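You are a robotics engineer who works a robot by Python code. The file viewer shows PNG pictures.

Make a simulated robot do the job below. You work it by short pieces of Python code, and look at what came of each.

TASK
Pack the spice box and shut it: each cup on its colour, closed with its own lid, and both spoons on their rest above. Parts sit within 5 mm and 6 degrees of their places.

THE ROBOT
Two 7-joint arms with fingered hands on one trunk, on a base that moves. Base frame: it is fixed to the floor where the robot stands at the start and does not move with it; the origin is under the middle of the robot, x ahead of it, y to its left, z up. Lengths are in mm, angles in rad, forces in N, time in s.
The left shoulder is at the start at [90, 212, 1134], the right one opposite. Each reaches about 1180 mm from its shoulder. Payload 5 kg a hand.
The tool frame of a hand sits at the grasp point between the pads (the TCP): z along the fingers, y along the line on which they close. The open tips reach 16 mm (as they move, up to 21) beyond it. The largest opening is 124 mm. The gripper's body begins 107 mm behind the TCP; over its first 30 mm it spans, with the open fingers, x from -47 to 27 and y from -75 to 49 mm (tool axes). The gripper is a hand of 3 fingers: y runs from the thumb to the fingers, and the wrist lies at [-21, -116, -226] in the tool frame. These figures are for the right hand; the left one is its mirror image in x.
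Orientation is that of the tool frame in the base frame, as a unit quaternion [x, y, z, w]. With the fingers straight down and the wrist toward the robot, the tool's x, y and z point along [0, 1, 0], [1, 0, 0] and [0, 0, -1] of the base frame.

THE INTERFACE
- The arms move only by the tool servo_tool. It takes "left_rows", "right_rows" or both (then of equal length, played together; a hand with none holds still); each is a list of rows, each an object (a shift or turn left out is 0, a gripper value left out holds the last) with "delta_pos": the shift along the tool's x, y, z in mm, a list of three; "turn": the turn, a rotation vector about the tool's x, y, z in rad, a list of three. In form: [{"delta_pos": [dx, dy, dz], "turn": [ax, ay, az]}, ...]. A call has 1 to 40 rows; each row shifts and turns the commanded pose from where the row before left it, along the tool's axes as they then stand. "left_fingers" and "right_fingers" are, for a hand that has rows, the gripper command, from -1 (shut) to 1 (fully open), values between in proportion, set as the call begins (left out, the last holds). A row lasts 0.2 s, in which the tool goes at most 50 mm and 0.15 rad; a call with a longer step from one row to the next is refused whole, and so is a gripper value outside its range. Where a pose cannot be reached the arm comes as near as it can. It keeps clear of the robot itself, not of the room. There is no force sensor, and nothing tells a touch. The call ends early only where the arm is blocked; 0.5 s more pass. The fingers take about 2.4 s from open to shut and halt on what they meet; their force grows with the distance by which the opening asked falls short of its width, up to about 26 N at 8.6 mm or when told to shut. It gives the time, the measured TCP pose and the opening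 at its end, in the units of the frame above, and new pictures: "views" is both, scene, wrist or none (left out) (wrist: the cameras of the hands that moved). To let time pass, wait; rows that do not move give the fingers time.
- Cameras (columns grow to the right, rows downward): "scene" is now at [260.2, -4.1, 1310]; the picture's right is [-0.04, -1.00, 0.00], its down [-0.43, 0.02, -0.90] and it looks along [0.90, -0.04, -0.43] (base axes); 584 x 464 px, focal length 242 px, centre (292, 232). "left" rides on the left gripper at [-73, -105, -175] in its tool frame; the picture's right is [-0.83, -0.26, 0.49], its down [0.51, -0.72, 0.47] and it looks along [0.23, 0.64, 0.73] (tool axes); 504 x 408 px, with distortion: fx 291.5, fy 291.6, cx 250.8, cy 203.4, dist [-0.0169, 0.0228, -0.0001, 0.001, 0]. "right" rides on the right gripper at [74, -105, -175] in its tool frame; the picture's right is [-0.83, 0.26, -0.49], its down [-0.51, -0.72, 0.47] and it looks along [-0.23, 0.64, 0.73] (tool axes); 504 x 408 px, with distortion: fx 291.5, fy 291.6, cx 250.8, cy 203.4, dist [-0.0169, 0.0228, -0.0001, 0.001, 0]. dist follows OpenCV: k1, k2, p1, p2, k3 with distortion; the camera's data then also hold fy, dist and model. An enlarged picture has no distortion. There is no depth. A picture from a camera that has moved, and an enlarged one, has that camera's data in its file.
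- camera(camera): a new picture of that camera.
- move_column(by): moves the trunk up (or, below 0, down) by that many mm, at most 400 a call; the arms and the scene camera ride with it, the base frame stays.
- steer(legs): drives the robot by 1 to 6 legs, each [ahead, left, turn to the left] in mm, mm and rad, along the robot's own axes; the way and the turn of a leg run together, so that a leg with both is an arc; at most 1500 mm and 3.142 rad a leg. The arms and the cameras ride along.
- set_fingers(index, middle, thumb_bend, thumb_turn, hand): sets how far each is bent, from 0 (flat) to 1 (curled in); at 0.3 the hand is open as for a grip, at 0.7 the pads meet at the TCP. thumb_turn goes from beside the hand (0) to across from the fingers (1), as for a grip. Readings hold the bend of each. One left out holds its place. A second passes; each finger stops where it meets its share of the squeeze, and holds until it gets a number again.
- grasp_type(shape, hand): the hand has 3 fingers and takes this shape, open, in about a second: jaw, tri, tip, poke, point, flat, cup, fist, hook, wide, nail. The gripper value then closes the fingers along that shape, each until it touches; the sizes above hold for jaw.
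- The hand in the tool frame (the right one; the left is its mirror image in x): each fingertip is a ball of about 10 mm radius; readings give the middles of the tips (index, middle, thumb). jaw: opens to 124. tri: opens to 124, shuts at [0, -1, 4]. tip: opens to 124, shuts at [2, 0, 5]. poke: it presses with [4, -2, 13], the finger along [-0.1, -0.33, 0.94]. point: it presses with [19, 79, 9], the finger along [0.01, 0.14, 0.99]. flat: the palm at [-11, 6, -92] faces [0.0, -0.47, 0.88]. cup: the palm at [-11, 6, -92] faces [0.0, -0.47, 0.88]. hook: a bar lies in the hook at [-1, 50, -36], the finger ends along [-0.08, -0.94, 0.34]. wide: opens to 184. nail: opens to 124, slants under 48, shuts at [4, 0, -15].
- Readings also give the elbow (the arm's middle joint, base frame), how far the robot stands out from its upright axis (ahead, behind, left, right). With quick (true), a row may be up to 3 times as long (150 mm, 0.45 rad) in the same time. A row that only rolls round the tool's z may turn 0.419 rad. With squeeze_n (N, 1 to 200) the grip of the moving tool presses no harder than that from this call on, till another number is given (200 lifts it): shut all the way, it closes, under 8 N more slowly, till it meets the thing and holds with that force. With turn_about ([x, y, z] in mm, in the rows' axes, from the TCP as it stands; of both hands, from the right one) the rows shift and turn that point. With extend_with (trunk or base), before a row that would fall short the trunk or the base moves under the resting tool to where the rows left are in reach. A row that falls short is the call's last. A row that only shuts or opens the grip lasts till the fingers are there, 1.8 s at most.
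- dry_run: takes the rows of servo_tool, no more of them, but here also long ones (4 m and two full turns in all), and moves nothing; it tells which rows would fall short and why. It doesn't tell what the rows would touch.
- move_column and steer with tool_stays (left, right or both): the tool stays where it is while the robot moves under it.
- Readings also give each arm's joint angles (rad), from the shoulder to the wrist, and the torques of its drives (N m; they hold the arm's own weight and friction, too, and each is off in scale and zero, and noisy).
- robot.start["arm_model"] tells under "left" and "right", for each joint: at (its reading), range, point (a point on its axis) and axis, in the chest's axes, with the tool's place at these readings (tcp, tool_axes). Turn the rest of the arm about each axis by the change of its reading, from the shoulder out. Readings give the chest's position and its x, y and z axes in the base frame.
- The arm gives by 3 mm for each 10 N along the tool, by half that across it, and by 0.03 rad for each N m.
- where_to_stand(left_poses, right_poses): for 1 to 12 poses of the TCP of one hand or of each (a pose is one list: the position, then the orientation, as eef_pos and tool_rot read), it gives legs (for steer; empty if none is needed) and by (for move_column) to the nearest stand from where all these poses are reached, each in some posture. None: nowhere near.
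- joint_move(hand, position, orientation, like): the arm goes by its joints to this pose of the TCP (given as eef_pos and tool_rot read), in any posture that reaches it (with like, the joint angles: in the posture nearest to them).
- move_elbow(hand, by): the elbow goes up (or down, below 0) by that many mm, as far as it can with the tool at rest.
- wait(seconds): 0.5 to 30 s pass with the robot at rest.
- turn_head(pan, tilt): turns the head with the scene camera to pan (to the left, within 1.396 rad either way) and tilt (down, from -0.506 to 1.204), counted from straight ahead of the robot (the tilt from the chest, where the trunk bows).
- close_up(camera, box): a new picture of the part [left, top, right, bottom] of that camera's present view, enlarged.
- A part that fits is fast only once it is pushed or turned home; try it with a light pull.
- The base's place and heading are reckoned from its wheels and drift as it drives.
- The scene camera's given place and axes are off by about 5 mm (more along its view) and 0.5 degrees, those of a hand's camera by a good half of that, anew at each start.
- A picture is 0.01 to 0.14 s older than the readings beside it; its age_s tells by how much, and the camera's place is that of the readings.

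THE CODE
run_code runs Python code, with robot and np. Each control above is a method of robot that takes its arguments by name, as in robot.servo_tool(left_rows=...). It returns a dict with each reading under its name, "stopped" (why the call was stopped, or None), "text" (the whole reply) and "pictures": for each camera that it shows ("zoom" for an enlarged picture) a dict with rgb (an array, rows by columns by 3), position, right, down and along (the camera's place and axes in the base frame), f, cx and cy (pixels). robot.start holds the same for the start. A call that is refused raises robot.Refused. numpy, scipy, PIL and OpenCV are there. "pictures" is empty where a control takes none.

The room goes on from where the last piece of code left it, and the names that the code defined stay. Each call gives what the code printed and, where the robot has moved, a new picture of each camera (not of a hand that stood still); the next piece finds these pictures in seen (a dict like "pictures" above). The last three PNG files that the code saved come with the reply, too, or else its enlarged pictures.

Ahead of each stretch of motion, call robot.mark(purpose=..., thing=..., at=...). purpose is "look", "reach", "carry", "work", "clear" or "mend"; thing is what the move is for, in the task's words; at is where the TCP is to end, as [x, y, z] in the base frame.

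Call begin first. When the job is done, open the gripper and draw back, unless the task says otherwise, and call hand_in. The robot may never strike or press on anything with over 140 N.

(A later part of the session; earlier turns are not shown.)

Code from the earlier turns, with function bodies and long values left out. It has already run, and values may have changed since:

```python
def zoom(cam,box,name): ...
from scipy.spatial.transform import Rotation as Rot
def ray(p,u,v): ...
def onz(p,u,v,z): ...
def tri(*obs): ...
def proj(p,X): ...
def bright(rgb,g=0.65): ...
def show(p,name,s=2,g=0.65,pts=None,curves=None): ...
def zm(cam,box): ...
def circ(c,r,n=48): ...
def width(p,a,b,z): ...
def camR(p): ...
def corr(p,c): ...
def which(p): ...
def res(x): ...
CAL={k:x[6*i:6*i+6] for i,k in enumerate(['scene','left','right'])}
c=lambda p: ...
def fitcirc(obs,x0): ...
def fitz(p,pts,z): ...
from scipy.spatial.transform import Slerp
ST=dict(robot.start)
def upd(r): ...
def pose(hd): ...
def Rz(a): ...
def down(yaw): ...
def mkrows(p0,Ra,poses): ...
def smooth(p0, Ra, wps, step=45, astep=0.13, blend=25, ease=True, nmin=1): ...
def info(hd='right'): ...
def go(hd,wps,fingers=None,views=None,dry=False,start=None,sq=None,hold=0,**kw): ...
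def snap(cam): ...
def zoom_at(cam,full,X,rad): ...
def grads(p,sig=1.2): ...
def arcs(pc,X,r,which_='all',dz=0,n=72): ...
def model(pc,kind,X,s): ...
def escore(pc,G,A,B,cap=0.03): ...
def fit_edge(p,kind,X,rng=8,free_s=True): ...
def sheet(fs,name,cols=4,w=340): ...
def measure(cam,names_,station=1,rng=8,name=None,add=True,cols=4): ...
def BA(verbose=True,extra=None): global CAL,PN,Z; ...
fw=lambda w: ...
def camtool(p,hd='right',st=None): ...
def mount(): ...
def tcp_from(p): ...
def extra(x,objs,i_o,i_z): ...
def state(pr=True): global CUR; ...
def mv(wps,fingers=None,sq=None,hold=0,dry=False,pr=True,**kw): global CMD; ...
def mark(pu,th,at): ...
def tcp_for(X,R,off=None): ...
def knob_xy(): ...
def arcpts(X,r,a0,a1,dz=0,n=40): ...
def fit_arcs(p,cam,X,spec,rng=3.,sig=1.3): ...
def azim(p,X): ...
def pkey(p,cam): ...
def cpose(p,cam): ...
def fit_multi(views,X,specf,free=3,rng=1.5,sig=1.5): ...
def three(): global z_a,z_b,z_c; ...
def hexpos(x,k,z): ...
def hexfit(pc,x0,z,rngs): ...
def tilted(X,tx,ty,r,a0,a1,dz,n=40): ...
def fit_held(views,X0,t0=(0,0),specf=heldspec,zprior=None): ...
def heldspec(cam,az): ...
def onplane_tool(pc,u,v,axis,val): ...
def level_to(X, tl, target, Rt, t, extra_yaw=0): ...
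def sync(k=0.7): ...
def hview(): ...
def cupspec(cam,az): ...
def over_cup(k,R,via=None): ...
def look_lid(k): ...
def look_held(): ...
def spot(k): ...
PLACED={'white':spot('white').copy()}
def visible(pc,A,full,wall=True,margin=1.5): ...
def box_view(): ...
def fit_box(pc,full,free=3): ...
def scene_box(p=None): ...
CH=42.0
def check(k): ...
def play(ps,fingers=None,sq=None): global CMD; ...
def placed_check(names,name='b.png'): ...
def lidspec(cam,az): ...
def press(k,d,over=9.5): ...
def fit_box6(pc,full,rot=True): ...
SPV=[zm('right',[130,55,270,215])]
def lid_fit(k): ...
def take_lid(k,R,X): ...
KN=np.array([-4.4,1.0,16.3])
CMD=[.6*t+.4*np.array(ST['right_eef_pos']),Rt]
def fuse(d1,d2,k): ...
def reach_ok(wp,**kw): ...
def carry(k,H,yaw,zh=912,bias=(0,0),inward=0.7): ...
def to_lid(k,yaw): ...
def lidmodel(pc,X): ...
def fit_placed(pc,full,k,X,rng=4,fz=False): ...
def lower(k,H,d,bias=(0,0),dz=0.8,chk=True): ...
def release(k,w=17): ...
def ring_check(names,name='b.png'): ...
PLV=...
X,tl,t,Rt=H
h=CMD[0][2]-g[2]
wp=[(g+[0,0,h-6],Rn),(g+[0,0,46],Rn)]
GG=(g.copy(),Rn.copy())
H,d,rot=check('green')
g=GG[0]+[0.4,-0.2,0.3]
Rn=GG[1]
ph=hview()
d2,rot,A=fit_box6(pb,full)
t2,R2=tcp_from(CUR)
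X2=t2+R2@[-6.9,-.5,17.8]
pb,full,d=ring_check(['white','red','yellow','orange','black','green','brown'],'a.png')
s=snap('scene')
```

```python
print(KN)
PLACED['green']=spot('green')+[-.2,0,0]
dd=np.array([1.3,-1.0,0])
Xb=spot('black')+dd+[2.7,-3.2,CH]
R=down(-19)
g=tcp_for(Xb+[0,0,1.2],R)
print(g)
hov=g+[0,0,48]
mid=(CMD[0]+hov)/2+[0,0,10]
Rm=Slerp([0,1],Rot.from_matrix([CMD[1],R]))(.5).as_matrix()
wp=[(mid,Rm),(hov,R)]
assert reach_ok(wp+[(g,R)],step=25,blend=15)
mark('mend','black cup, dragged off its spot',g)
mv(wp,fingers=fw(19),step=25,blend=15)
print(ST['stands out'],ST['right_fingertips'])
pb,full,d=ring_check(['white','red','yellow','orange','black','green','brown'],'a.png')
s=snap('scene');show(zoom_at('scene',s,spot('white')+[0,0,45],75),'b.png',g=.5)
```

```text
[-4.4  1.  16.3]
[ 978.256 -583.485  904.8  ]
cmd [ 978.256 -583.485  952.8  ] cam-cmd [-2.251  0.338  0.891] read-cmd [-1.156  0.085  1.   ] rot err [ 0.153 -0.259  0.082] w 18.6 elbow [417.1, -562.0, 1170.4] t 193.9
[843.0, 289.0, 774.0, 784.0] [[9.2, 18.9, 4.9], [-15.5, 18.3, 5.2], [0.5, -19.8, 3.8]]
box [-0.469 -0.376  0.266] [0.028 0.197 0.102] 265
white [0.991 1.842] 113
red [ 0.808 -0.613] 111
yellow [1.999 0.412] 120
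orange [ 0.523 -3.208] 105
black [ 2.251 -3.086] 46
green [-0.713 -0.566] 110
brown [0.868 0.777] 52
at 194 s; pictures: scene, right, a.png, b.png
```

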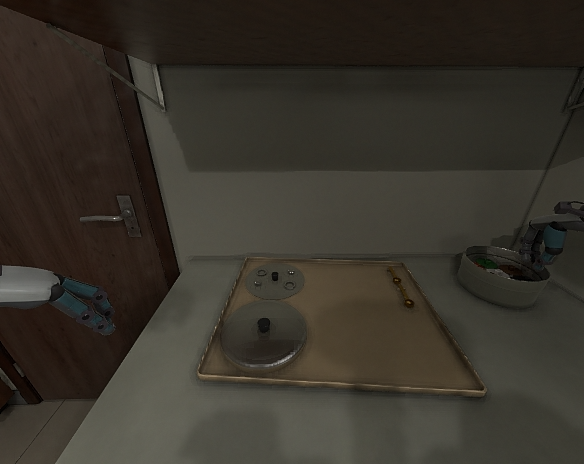

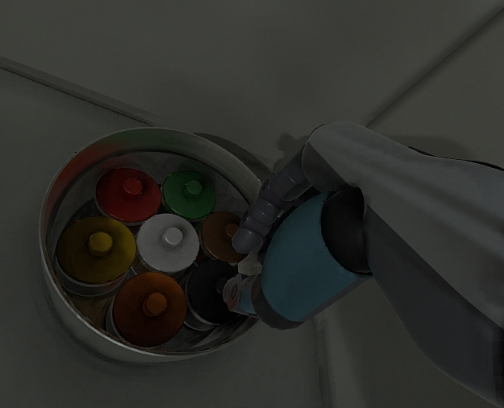

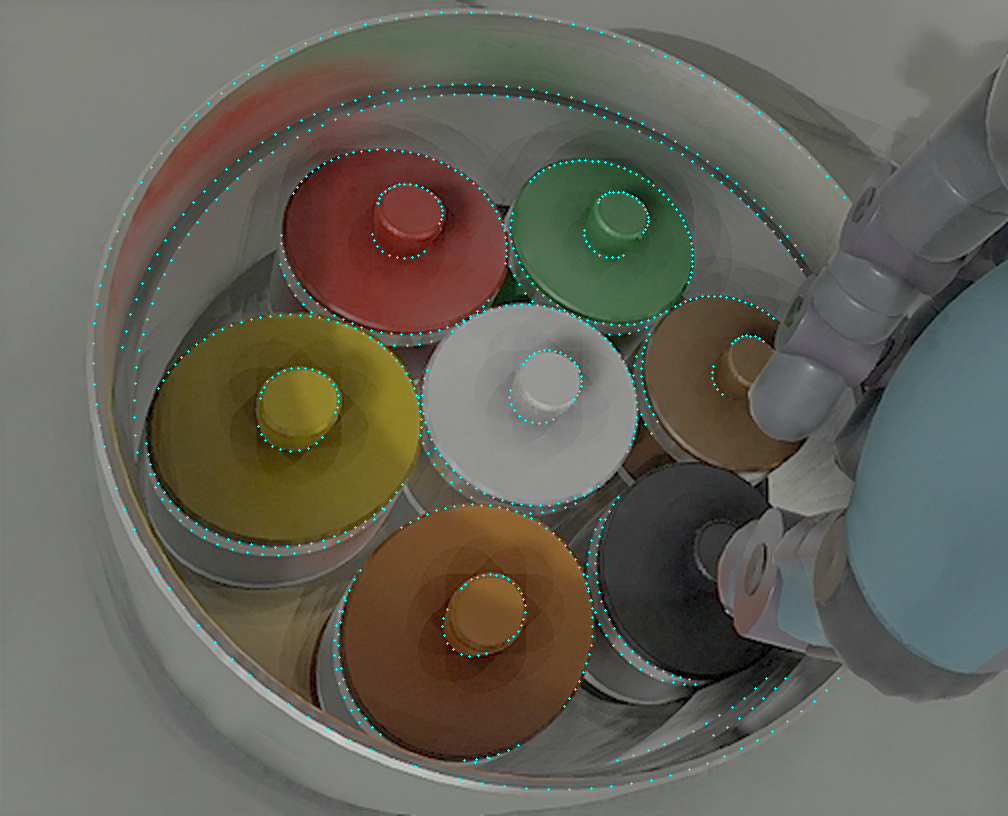

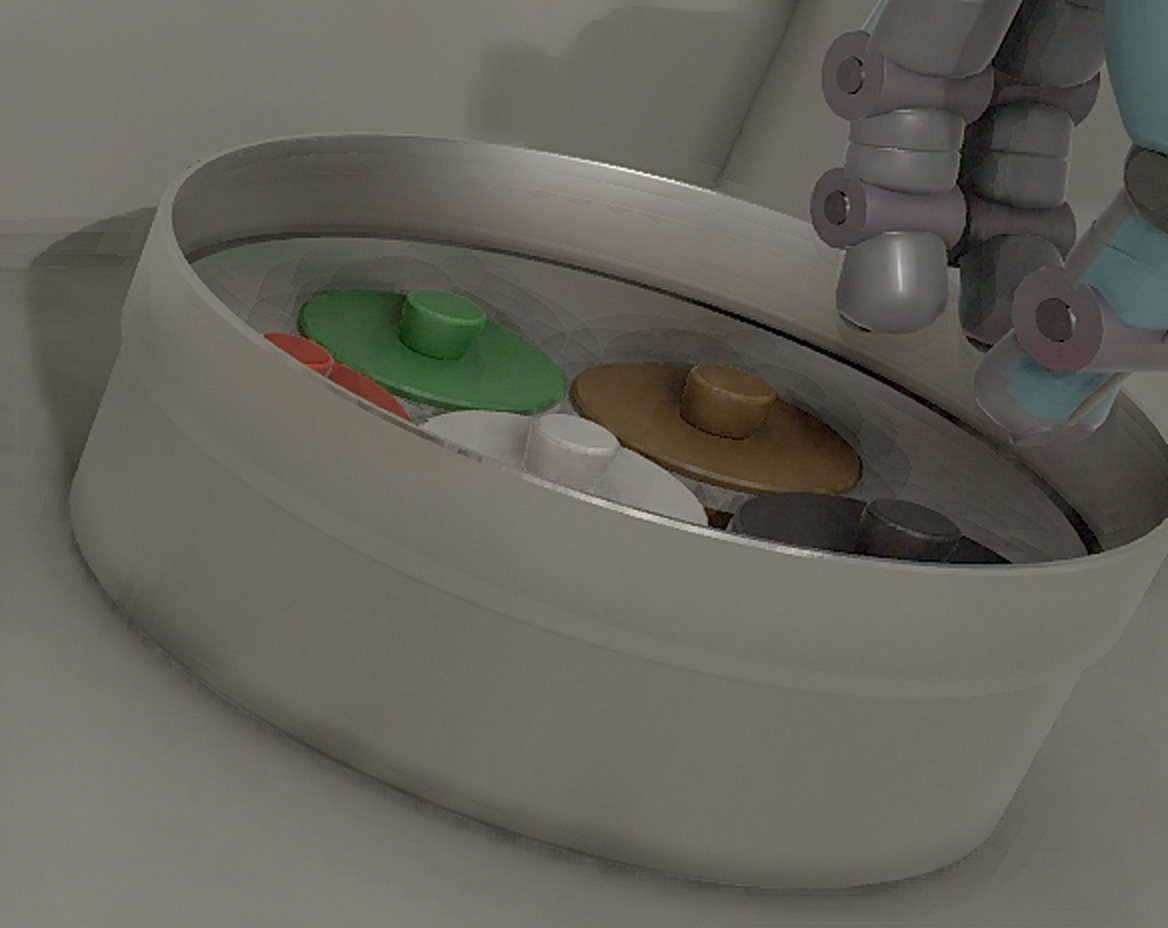

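```python
t,Rt=tcp_from(CUR)
Xb=spot('black')+d+[2.25,-3.09,CH]
gc=tcp_for(Xb+[0,0,1.3],Rt)
g=CMD[0]+(gc-t);R=CMD[1]
print(g,gc-t)
mark('mend','black cup, dragged off its spot',g)
mv([(g+[0,0,38],R),(g+[0,0,10],R),(g,R)],step=10,blend=3)
ph=hview();show(ph,'a.png',g=.5)
pb,full,d=ring_check(['white','red','yellow','orange','black','green','brown'],'c.png')
print(ST['right_fingertips'])
s=snap('scene');show(zoom_at('scene',s,spot('black')+[0,0,65],45),'b.png',g=.5)
```

```text
[ 978.208 -583.131  904.289] [ -0.048   0.354 -48.511]
cmd [ 978.208 -583.131  904.289] cam-cmd [-0.966  0.576 -0.36 ] read-cmd [-0.208  1.431  0.111] rot err [ 0.224 -0.23  -0.021] w 18.6 elbow [420.6, -562.0, 1162.0] t 195.6
box [ 0.523 -0.237 -1.055] [ 0.009  0.208 -0.02 ] 248
white [0.853 1.994] 111
red [ 0.516 -0.827] 111
yellow [1.893 0.555] 120
orange [ 0.533 -3.112] 81
black hidden
green [-0.751 -0.195] 109
brown [0.052 4.93 ] 36
[[9.2, 18.9, 4.9], [-15.5, 18.3, 5.2], [0.5, -19.8, 3.8]]
at 196 s; pictures: scene, right, a.png, c.png, b.png
```

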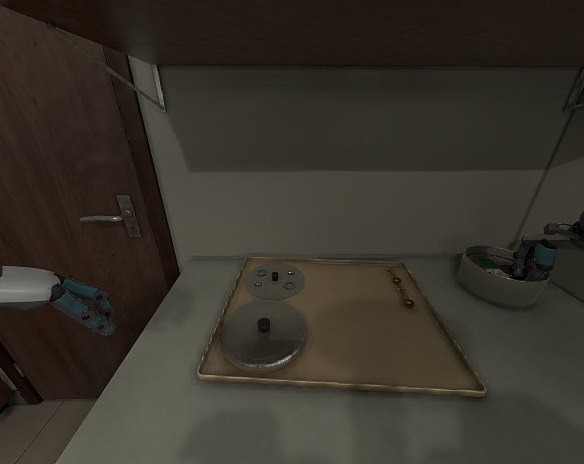

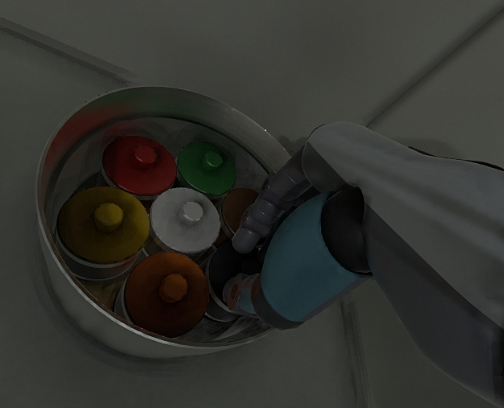

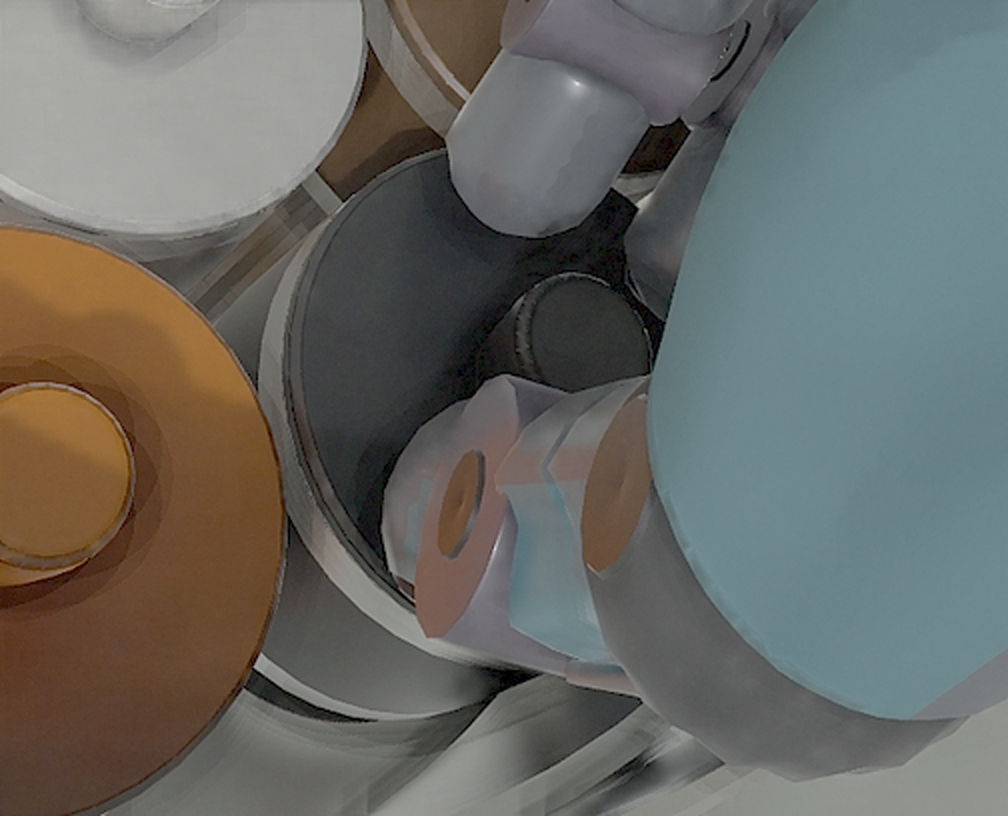

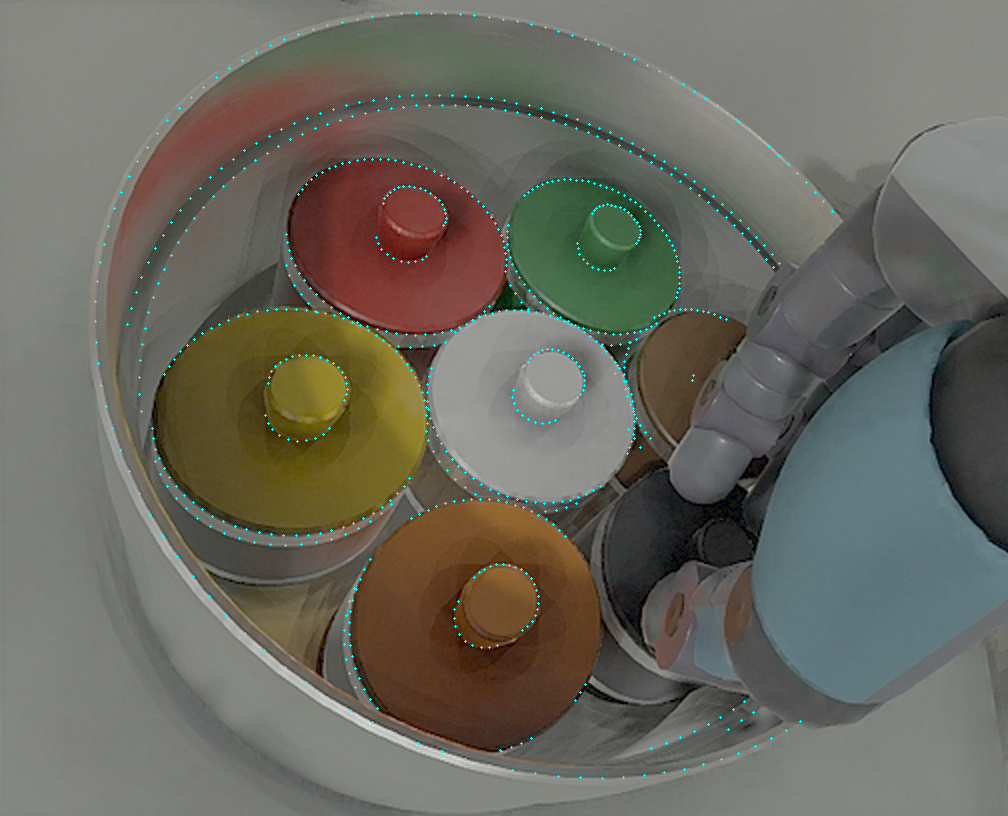

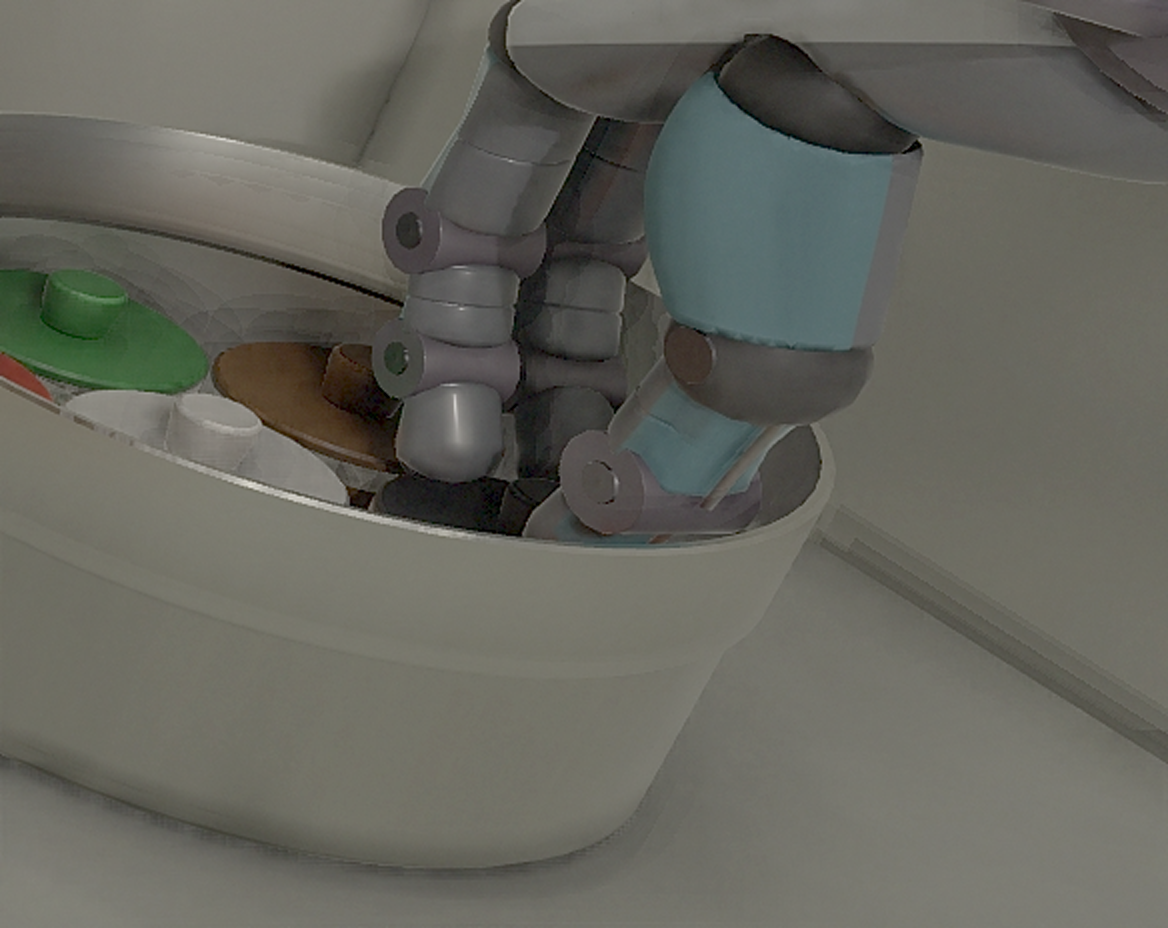

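```python
mark('mend','black cup, dragged off its spot',CMD[0]+[-1.8,3.6,0])
play([(CMD[0],CMD[1])]*2,fingers=-1,sq=10)
print(ST['right_fingertips'])
g0=CMD[0].copy();R=CMD[1]
play([(g0+[-.4,.8,.5],R),(g0+[-1.1,2.2,.7],R),(g0+[-1.8,3.6,.5],R),(g0+[-1.8,3.6,0],R)])
print(ST['right_fingertips'])
ph=hview();show(ph,'a.png',g=.5)
pb,full,d=ring_check(['white','red','yellow','orange','green'],'c.png')
t,Rt=tcp_from(CUR);X0=t+Rt@[-4.4,1,17.6]
X,tl,A2=fit_held([(ph,'right')],X0,zprior=887.3+d[2]);print(X-d-spot('black'),np.degrees(tl),Rt.T@(X-t));show(ph,'a.png',g=.5,curves=A2)
```

```text
cmd [ 978.208 -583.131  904.289] cam-cmd [-0.985  0.783 -0.121] read-cmd [-0.208  1.531  0.411] rot err [ 0.222 -0.251 -0.017] w 8.9 elbow [420.6, -562.0, 1162.0] t 196.9
[[9.7, 9.4, 4.1], [-15.8, 14.7, 4.8], [0.1, -16.3, 2.8]]
cmd [ 976.408 -579.531  904.289] cam-cmd [-0.651  0.034  1.589] read-cmd [-0.308  1.031  1.611] rot err [ 0.077 -0.141 -0.033] w 5.2 elbow [416.4, -564.0, 1161.2] t 198.4
[[8.4, 6.8, 5.3], [-16.2, 13.4, 4.0], [-0.3, -14.0, 2.9]]
box [ 0.293 -1.215 -0.059] [-0.035  0.276 -0.   ] 242
white [0.974 2.003] 109
red [ 0.524 -0.721] 110
yellow [1.919 0.644] 120
orange [ 0.536 -2.633] 72
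green [-0.74  -0.124] 110
[-0.514  0.782 41.993] [3.552 0.613] [-5.209 -0.588 18.632]
at 198 s; pictures: scene, right, c.png, a.png
```

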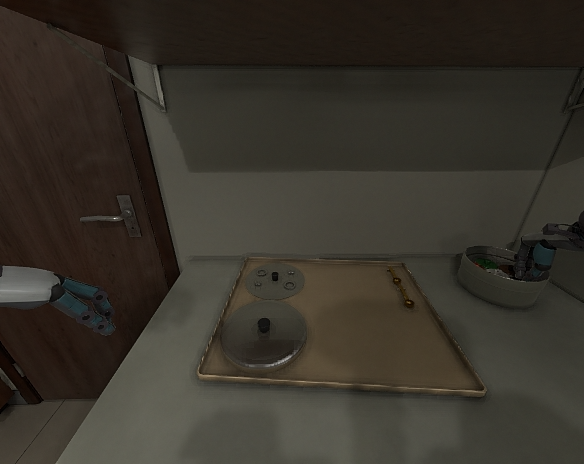

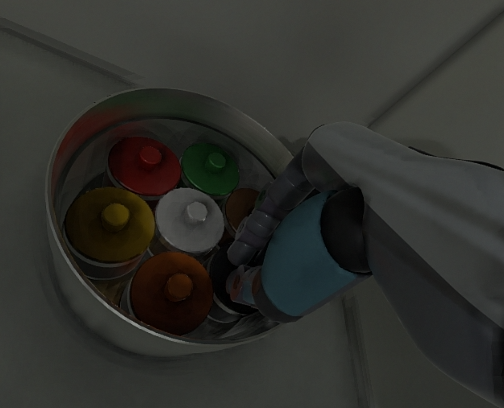

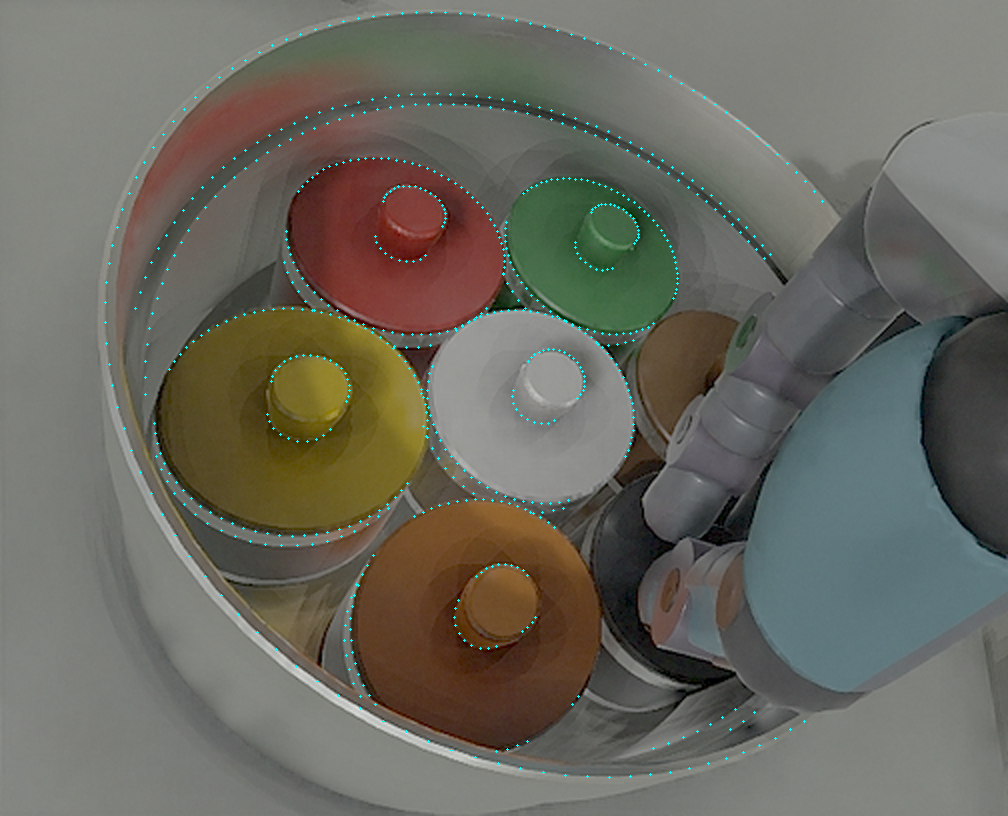

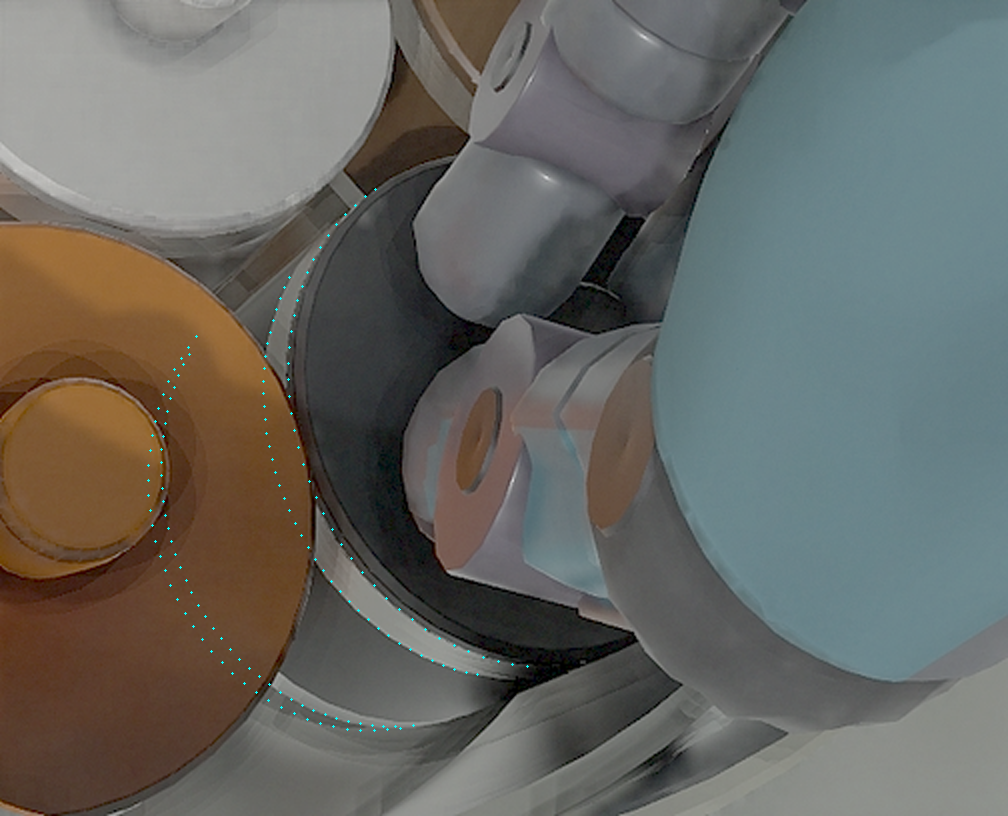

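```python
mark('clear','black cup',CMD[0]+[0,0,50])
play([(CMD[0]+[0,0,h],CMD[1]) for h in(0,0.5,2,5,14,26,40,52)],fingers=fw(17));print(ST['right_fingertips'])
PLACED['black']=spot('black')+[0,0,0];PLACED['orange']=spot('orange')+[.5,-2.6,0];PLACED['brown']=spot('brown')+[.9,.9,0]
pb,full,d=ring_check(['white','red','yellow','orange','black','green','brown'],'a.png')
BOXV=[pb,full]
show(corr(PLV[1],CAL['right']) if 'corrected' not in PLV[1] else PLV[1],'b.png',g=.5)
s=snap('scene');show(zoom_at('scene',s,np.array([1078,122,855.]),105),'c.png',g=.5)
```

```text
cmd [ 976.408 -579.531  956.289] cam-cmd [-0.87  -0.772  1.95 ] read-cmd [-0.108  0.731  2.111] rot err [ 0.116 -0.238  0.01 ] w 17.8 elbow [415.5, -563.6, 1170.2] t 201.4
[[8.9, 17.9, 4.4], [-17.0, 17.8, 4.9], [-0.8, -19.6, 2.5]]
box [ 1.26  -1.748  0.315] [0.032 0.222 0.048] 262
white [0.941 1.784] 120
red [ 0.823 -0.661] 114
yellow [2.004 0.404] 120
orange [ 0.501 -2.829] 113
black [ 0.295 -0.139] 43
green [-0.498 -0.587] 115
brown [1.191 0.699] 50
at 201 s; pictures: scene, right, a.png, b.png, c.png
```

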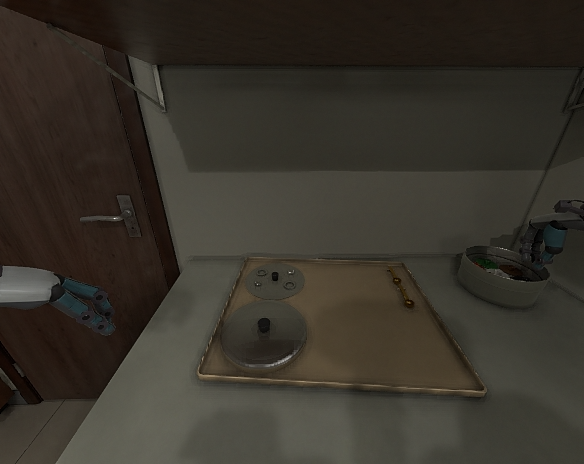

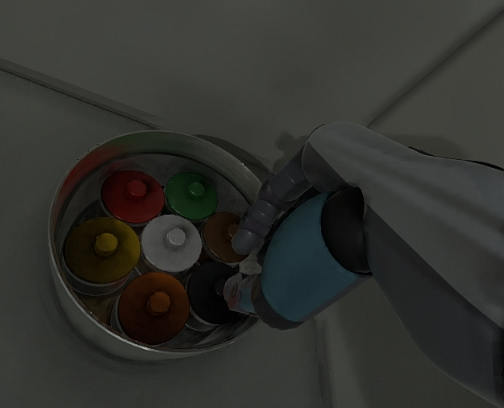

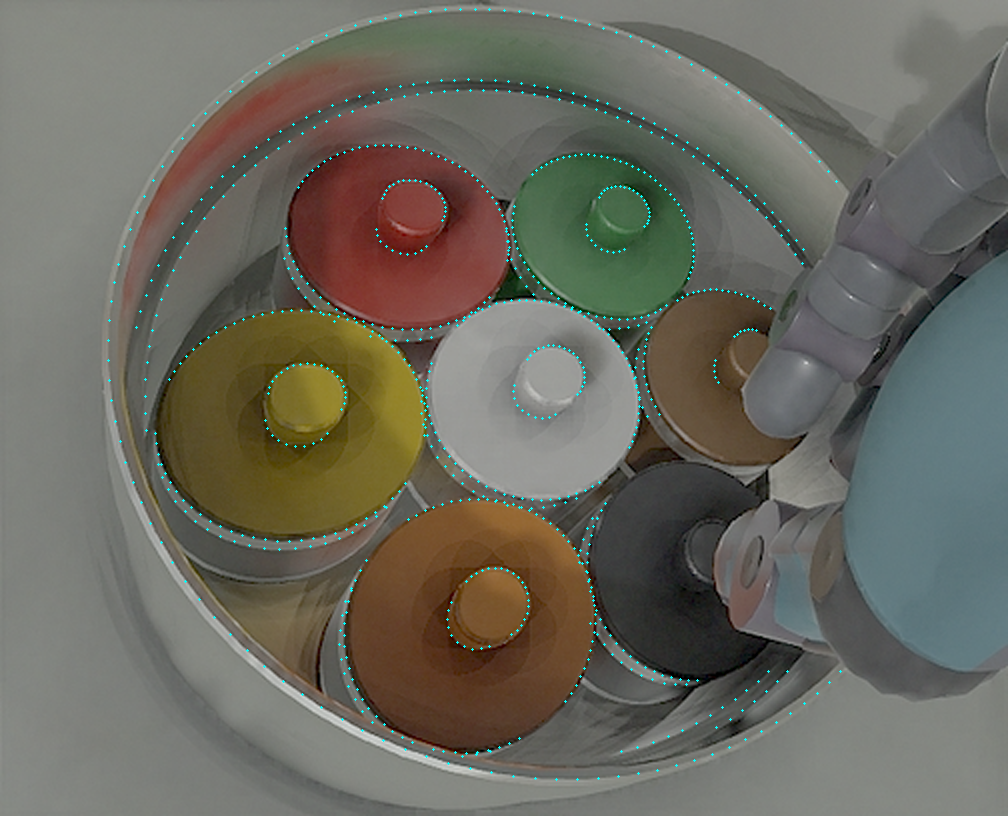

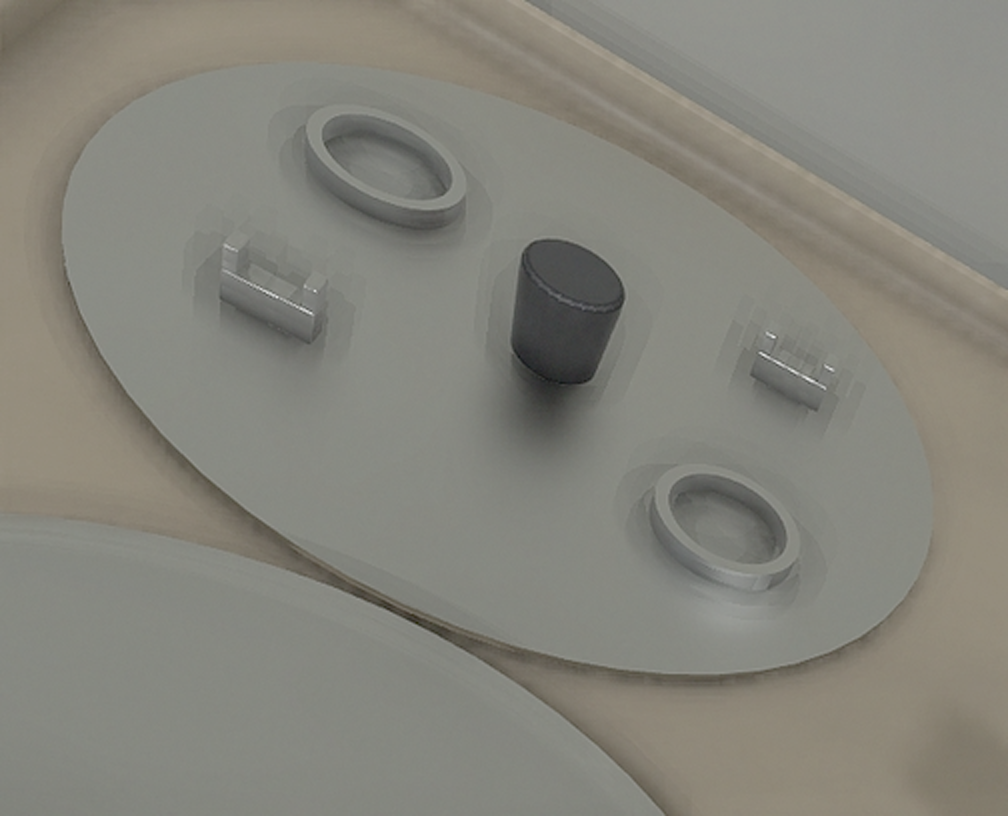

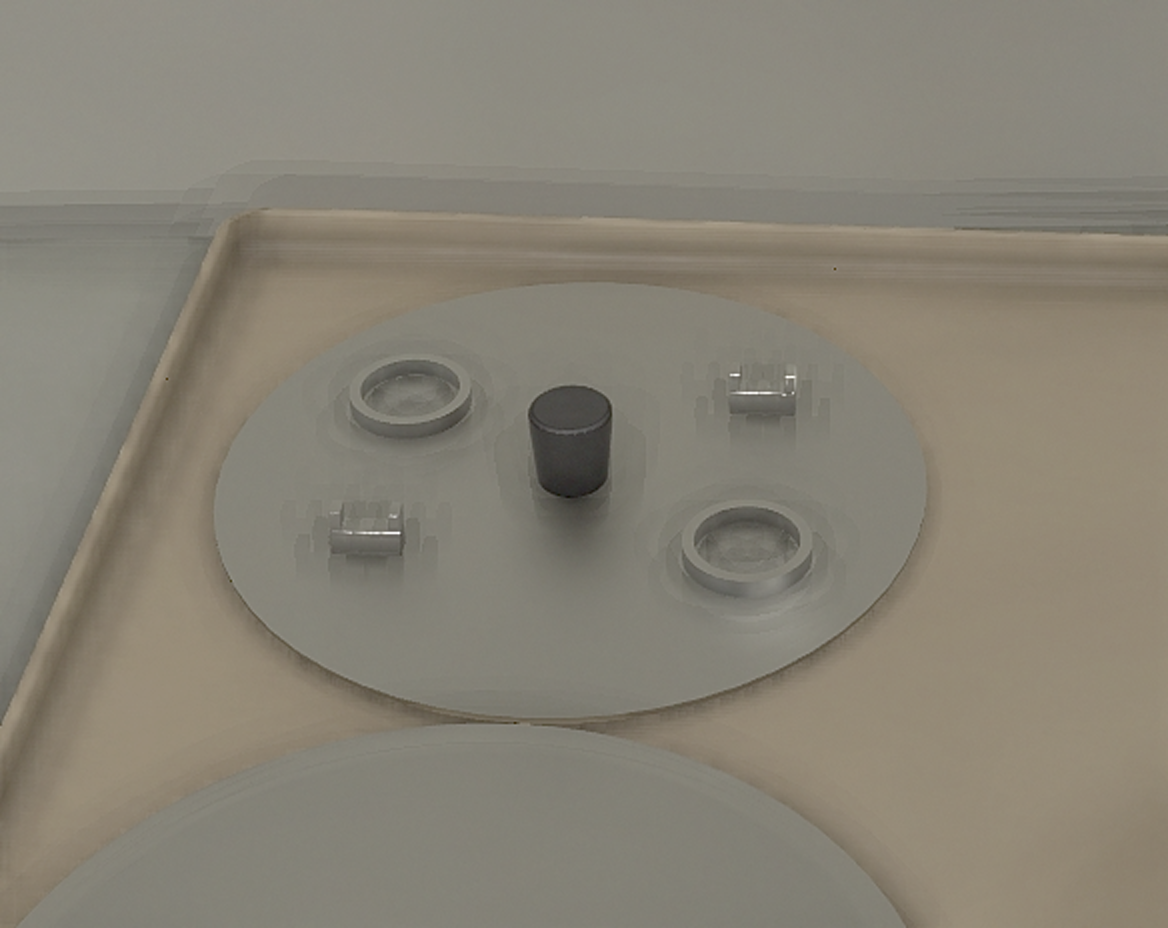

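```python
print(CAL)
s=snap('scene');PS=zoom_at('scene',s,np.array([1078,122,855.]),105)
l=snap('left');PL=zoom_at('left',l,np.array([1078,122,855.]),105)
show(PL,'a.png',g=.5)
SS=zoom_at('scene',s,np.array([1020,-245,855.]),75);show(SS,'b.png',g=.5)
print(len(SPV));show(corr(SPV[0],CAL['right']),'c.png',g=.5)
```

```text
{'scene': array([-0.188,  3.604, -1.307,  0.004,  0.01 ,  0.01 ]), 'left': array([ 0.24 , -0.843,  1.022, -0.   , -0.   ,  0.001]), 'right': array([ 3.934, -0.41 , -3.966,  0.008, -0.002, -0.002])}
3
at 201 s; pictures: a.png, b.png, c.png
```

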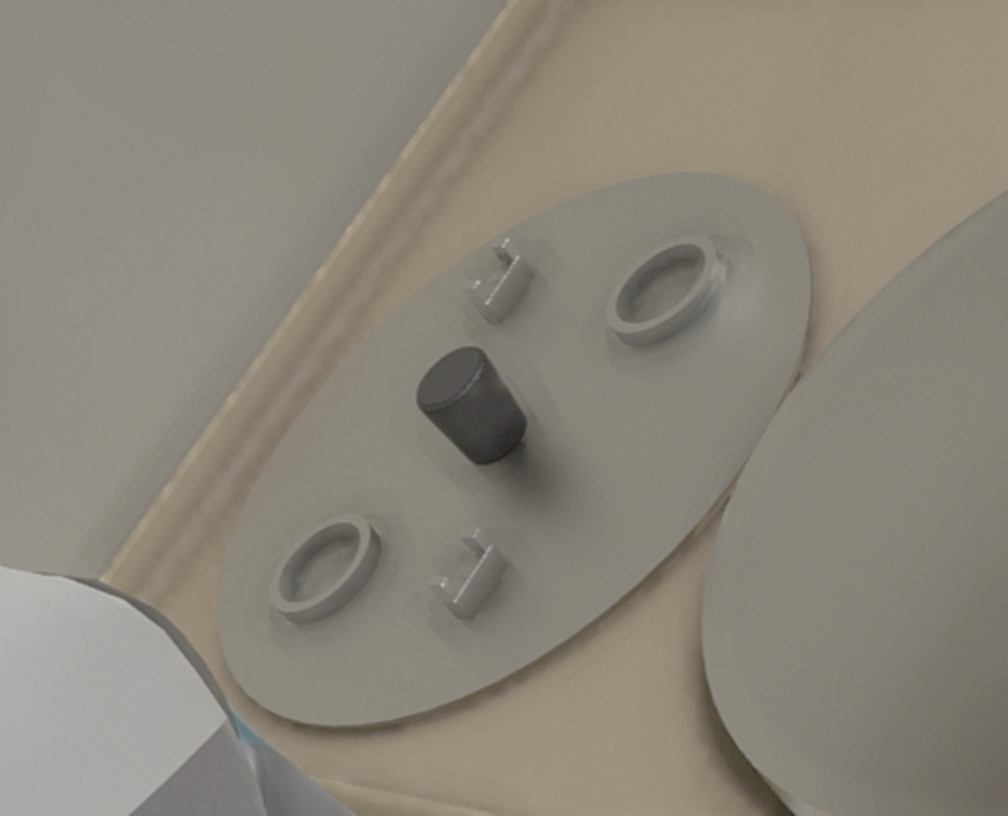

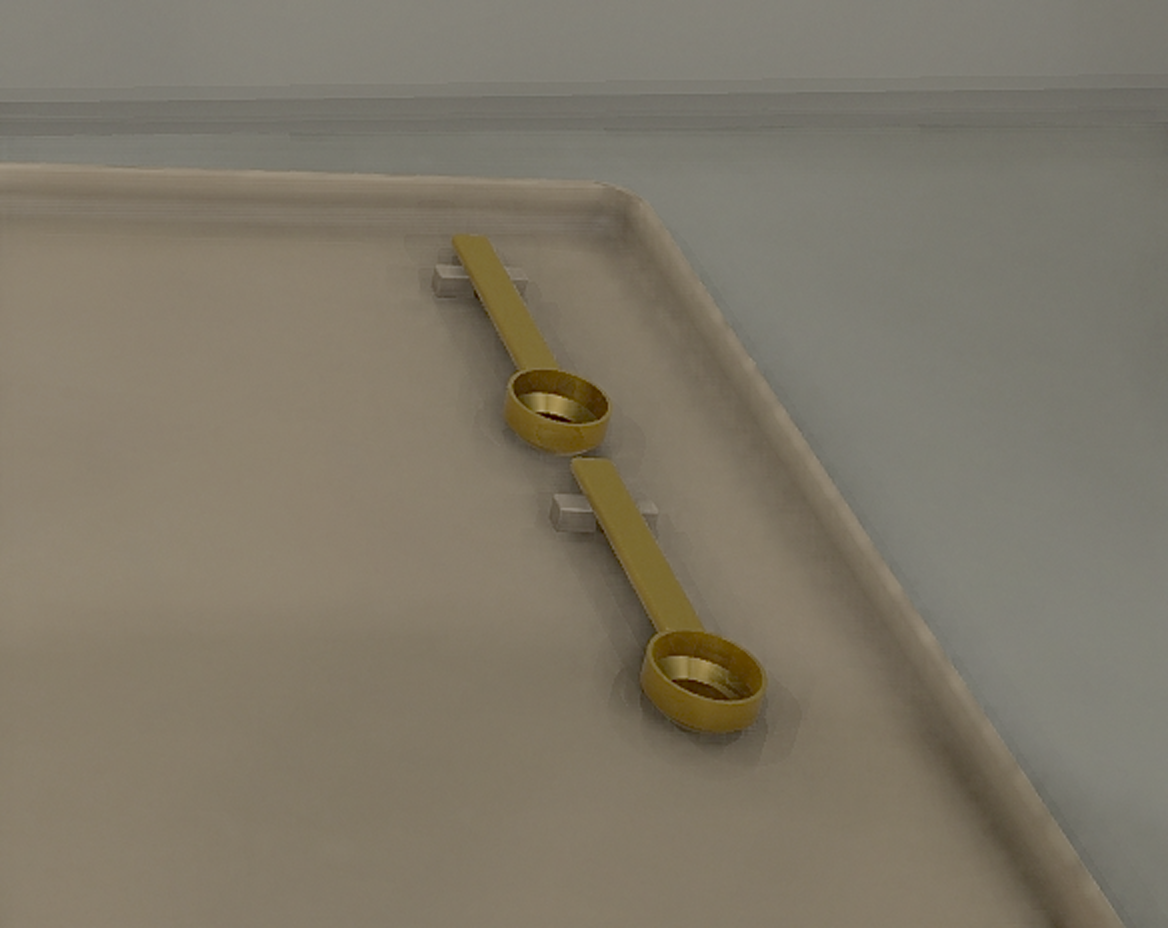

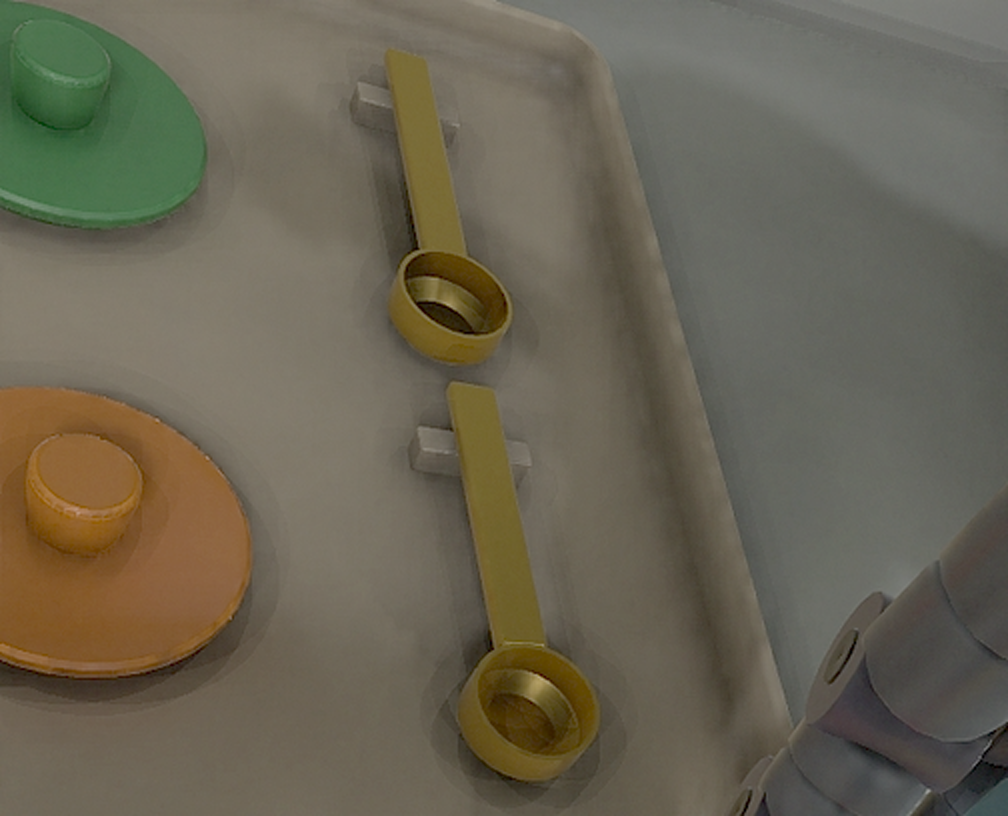

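```python
ps_=corr(PS,CAL['scene']);pl_=corr(PL,CAL['left']);pr_=corr(PLV[1],CAL['right'])
hh=lambda U,V:((U+.5)/2-.5,(V+.5)/2-.5)
def T3(a,b,c):
    obs=[(p,*hh(*q)) for p,q in zip((ps_,pl_,pr_),(a,b,c)) if q is not None];return tri(*obs)
print('knob top',T3((570,408),(452,380),(573,273)))
print('ringA',T3((747,542),(663,284),(725,520)))
print('ringB',T3((411,390),(322,561),(386,159)))
def ell(p,pts,z): return fitz(p,[hh(*q) for q in pts],z)
rimS=[(215,510),(232,580),(300,656),(420,706),(540,717),(700,695),(850,618),(927,480),(880,380),(760,307),(590,282),(420,308),(290,380)]
rimL=[(690,173),(770,192),(812,290),(790,392),(690,545),(560,642),(440,707),(330,725),(240,688),(219,600),(262,462),(400,305),(560,205)]
rimR=[(62,230),(100,130),(200,72),(320,64),(520,107),(720,210),(880,370),(933,520),(880,622),(700,675),(500,641),(290,540),(130,385)]
for z in(846,847,848,850):
    print(z,ell(ps_,rimS,z),ell(pl_,rimL,z),ell(pr_,rimR,z))
print(ps_['position'],pl_['position'],pr_['position'])
ss_=corr(SS,CAL['scene']);sr_=corr(SPV[0],CAL['right'])
def T2(a,b): return tri((ss_,*hh(*a)),(sr_,*hh(*b)))
print('far bowl',T2((558,397),(456,293)));print('near bowl',T2((706,667),(533,699)))
for n,a,b in [('far tipL',(453,236),(387,50)),('far tipR',(486,236),(426,56)),('near tipL',(574,458),(449,382)),('near tipR',(610,459),(494,388)),('near rootL',(666,630),(496,643)),('near rootR',(703,630),(545,646)),('blockN TL',(556,494),(418,426)),('blockN bot',(557,531),(418,471))]:
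    print(n,T2(a,b))
print(sr_['position'])
```

```text
knob top (array([1083.357,  125.583,  868.88 ]), [0.3, 0.53, 0.77])
ringA (array([1046.325,   81.606,  852.935]), [0.52, 1.13, 0.88])
ringB (array([1117.51 ,  169.665,  852.971]), [0.25, 1.09, 1.09])
846 (array([1085.573,  125.62 ,   93.542]), np.float64(0.57)) (array([1087.482,  122.882,   94.84 ]), np.float64(1.26)) (array([1083.768,  125.634,   93.065]), np.float64(0.57))
847 (array([1084.219,  125.578,   93.341]), np.float64(0.57)) (array([1085.98 ,  123.949,   94.551]), np.float64(1.26)) (array([1082.357,  125.577,   92.696]), np.float64(0.56))
848 (array([1082.865,  125.535,   93.14 ]), np.float64(0.57)) (array([1084.478,  125.016,   94.262]), np.float64(1.25)) (array([1080.946,  125.52 ,   92.326]), np.float64(0.56))
850 (array([1080.157,  125.449,   92.737]), np.float64(0.57)) (array([1081.475,  127.15 ,   93.685]), np.float64(1.24)) (array([1078.124,  125.406,   91.586]), np.float64(0.56))
[ 455.671  105.708 1311.219] [ 594.475  473.074 1174.235] [ 728.582  111.321 1097.725]
far bowl (array([1048.677, -252.77 ,  853.72 ]), [0.95, 0.95])
near bowl (array([ 947.684, -239.956,  854.751]), [0.44, 0.44])
far tipL (array([1137.85 , -264.092,  843.176]), [0.56, 0.56])
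far tipR (array([1150.27 , -280.627,  834.47 ]), [0.36, 0.36])
near tipL (array([1021.843, -243.611,  855.554]), [0.42, 0.42])
near tipR (array([1021.703, -253.333,  854.967]), [0.85, 0.85])
near rootL (array([ 959.784, -236.242,  855.091]), [0.14, 0.14])
near rootR (array([ 958.112, -244.652,  856.235]), [0.83, 0.83])
blockN TL (array([1013.56 , -236.09 ,  851.288]), [0.5, 0.5])
blockN bot (array([1008.122, -236.133,  844.145]), [1.35, 1.35])
[ 828.39  -113.372 1071.128]
at 201 s; pictures: none, as the robot has not moved
```

```python
am=robot.start['arm_model']['right']
print(am)
print({k:v for k,v in ST.items() if k not in('text','pictures')})
```

```text
{'at': [1.08455, 2.16543, -0.17, 2.16456, 1.93452, -0.99082, 0.47892], 'range': [[-1.15192, 2.96706], [-0.40143, 2.56563], [-2.56563, 2.56563], [0.03491, 2.51327], [-2.86234, 2.86234], [-2.00713, 2.00713], [-3.00197, 3.00197]], 'point': [[20.0, -128.0, 0.0], [20.0, -211.7, 0.0], [-51.1, -330.6, 37.6], [-195.9, -611.4, 154.1], [-91.3, -583.6, 251.8], [137.3, -468.0, 408.4], [189.3, -468.1, 390.4]], 'axis': [[0.0, -1.0, 0.0], [-0.4672, 0.0, -0.8841], [-0.4952, -0.8284, 0.2617], [-0.6428, 0.5521, 0.5311], [0.7615, 0.3849, 0.5216], [0.1506, -0.8877, 0.4351], [0.9446, -0.0005, -0.3281]], 'slides': [False, False, False, False, False, False, False], 'tcp': [359.1, -446.8, 285.6], 'tool_axes': [[0.0007, 1.0, 0.0003], [0.8305, -0.0007, 0.557], [0.557, -0.0002, -0.8305]]}
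{'stopped': None, 'time': 201.4, 'left_eef_pos': [720.1, 449.4, 998.5], 'left_tool_rot': [0.924, 0.383, -0.001, 0.002], 'left_width': 123.8, 'left_shape': 'jaw', 'left_bend': [0.3, 0.3, 0.3, 0.97], 'left_fingertips': [[-8.8, 70.5, 4.3], [15.7, 72.1, 4.7], [-0.1, -72.4, 2.3]], 'left_joint angles': [1.562, 1.648, -0.773, 2.313, 1.808, -1.047, -0.103], 'left_joint torques': [17.95, 17.45, 16.04, -5.8, 0.18, 1.09, -0.15], 'left_elbow': [293.3, 801.6, 1165.6], 'right_eef_pos': [976.3, -578.8, 958.4], 'right_tool_rot': [0.814, 0.581, 0.002, 0.001], 'right_width': 17.8, 'right_shape': 'jaw', 'right_bend': [0.65, 0.64, 0.64, 1.0], 'right_fingertips': [[8.9, 17.9, 4.4], [-17.0, 17.8, 4.9], [-0.8, -19.6, 2.5]], 'right_joint angles': [-0.623, 1.777, 1.227, 1.461, 1.353, -1.0, 0.499], 'right_joint torques': [24.39, 15.17, 21.16, -0.03, -0.16, 1.0, 0.64], 'right_elbow': [415.5, -563.6, 1170.2], 'trunk travel left (down, up)': [-329.0, 234.0], 'robot x, y, heading': [200.9, 109.4, 0.001], 'stands out': [839.0, 289.0, 774.0, 783.0], 'chest position': [271.3, 109.3, 1148.8], 'chest axes': [[0.833, -0.0006, -0.5533], [0.0007, 1.0, 0.0], [0.5533, -0.0004, 0.833]], 'head pan, tilt': [-0.044, 0.449], 'arm_model': {'left': {'at': [2.02633, 0.42778, -0.79831, 1.80013, 0.90687, -2.0101, 0.93619], 'range': [[-1.15192, 2.96706], [-0.40143, 2.56563], [-2.56563, 2.56563], [0.03491, 2.51327], [-2.86234, 2.86234], [-2.00713, 2.00713], [-3.00197, 3.00197]], 'point': [[20.0, 127.9, 0.0], [20.0, 211.7, 0.0], [137.3, 271.3, 57.5], [409.4, 386.8, 218.7], [405.9, 293.0, 330.3], [338.3, 74.1, 524.4], [390.3, 74.1, 506.3]], 'axis': [[0.0, -1.0, 0.0], [-0.44, 0.0, 0.898], [-0.817, -0.4149, -0.4004], [0.5752, -0.635, -0.5157], [0.2249, 0.7289, -0.6466], [-0.2651, -0.5928, -0.7605], [-0.9443, 0.0, 0.3291]], 'slides':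 [False, False, False, False, False, False, False], 'tcp': [560.0, 52.8, 401.4], 'tool_axes': [[0.0, 1.0, 0.0], [0.8312, 0.0, 0.556], [0.556, 0.0, -0.8312]]}, 'right': {'at': [1.08455, 2.16543, -0.17, 2.16456, 1.93452, -0.99082, 0.47892], 'range': [[-1.15192, 2.96706], [-0.40143, 2.56563], [-2.56563, 2.56563], [0.03491, 2.51327], [-2.86234, 2.86234], [-2.00713, 2.00713], [-3.00197, 3.00197]], 'point': [[20.0, -128.0, 0.0], [20.0, -211.7, 0.0], [-51.1, -330.6, 37.6], [-195.9, -611.4, 154.1], [-91.3, -583.6, 251.8], [137.3, -468.0, 408.4], [189.3, -468.1, 390.4]], 'axis': [[0.0, -1.0, 0.0], [-0.4672, 0.0, -0.8841], [-0.4952, -0.8284, 0.2617], [-0.6428, 0.5521, 0.5311], [0.7615, 0.3849, 0.5216], [0.1506, -0.8877, 0.4351], [0.9446, -0.0005, -0.3281]], 'slides': [False, False, False, False, False, False, False], 'tcp': [359.1, -446.8, 285.6], 'tool_axes': [[0.0007, 1.0, 0.0003], [0.8305, -0.0007, 0.557], [0.557, -0.0002, -0.8305]]}}, "left joints allow a turn about the tool's z of": [3.142, -0.873], "right joints allow a turn about the tool's z of": [2.618, -1.745], 'right hand out of reach, approached as far as the arm can': 'row 8 (row 8: joint 2, 6 at its end (1 is at the shoulder); short by 8.0 mm and 0.0 rad)'}
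at 201 s; pictures: none, as the robot has not moved
```

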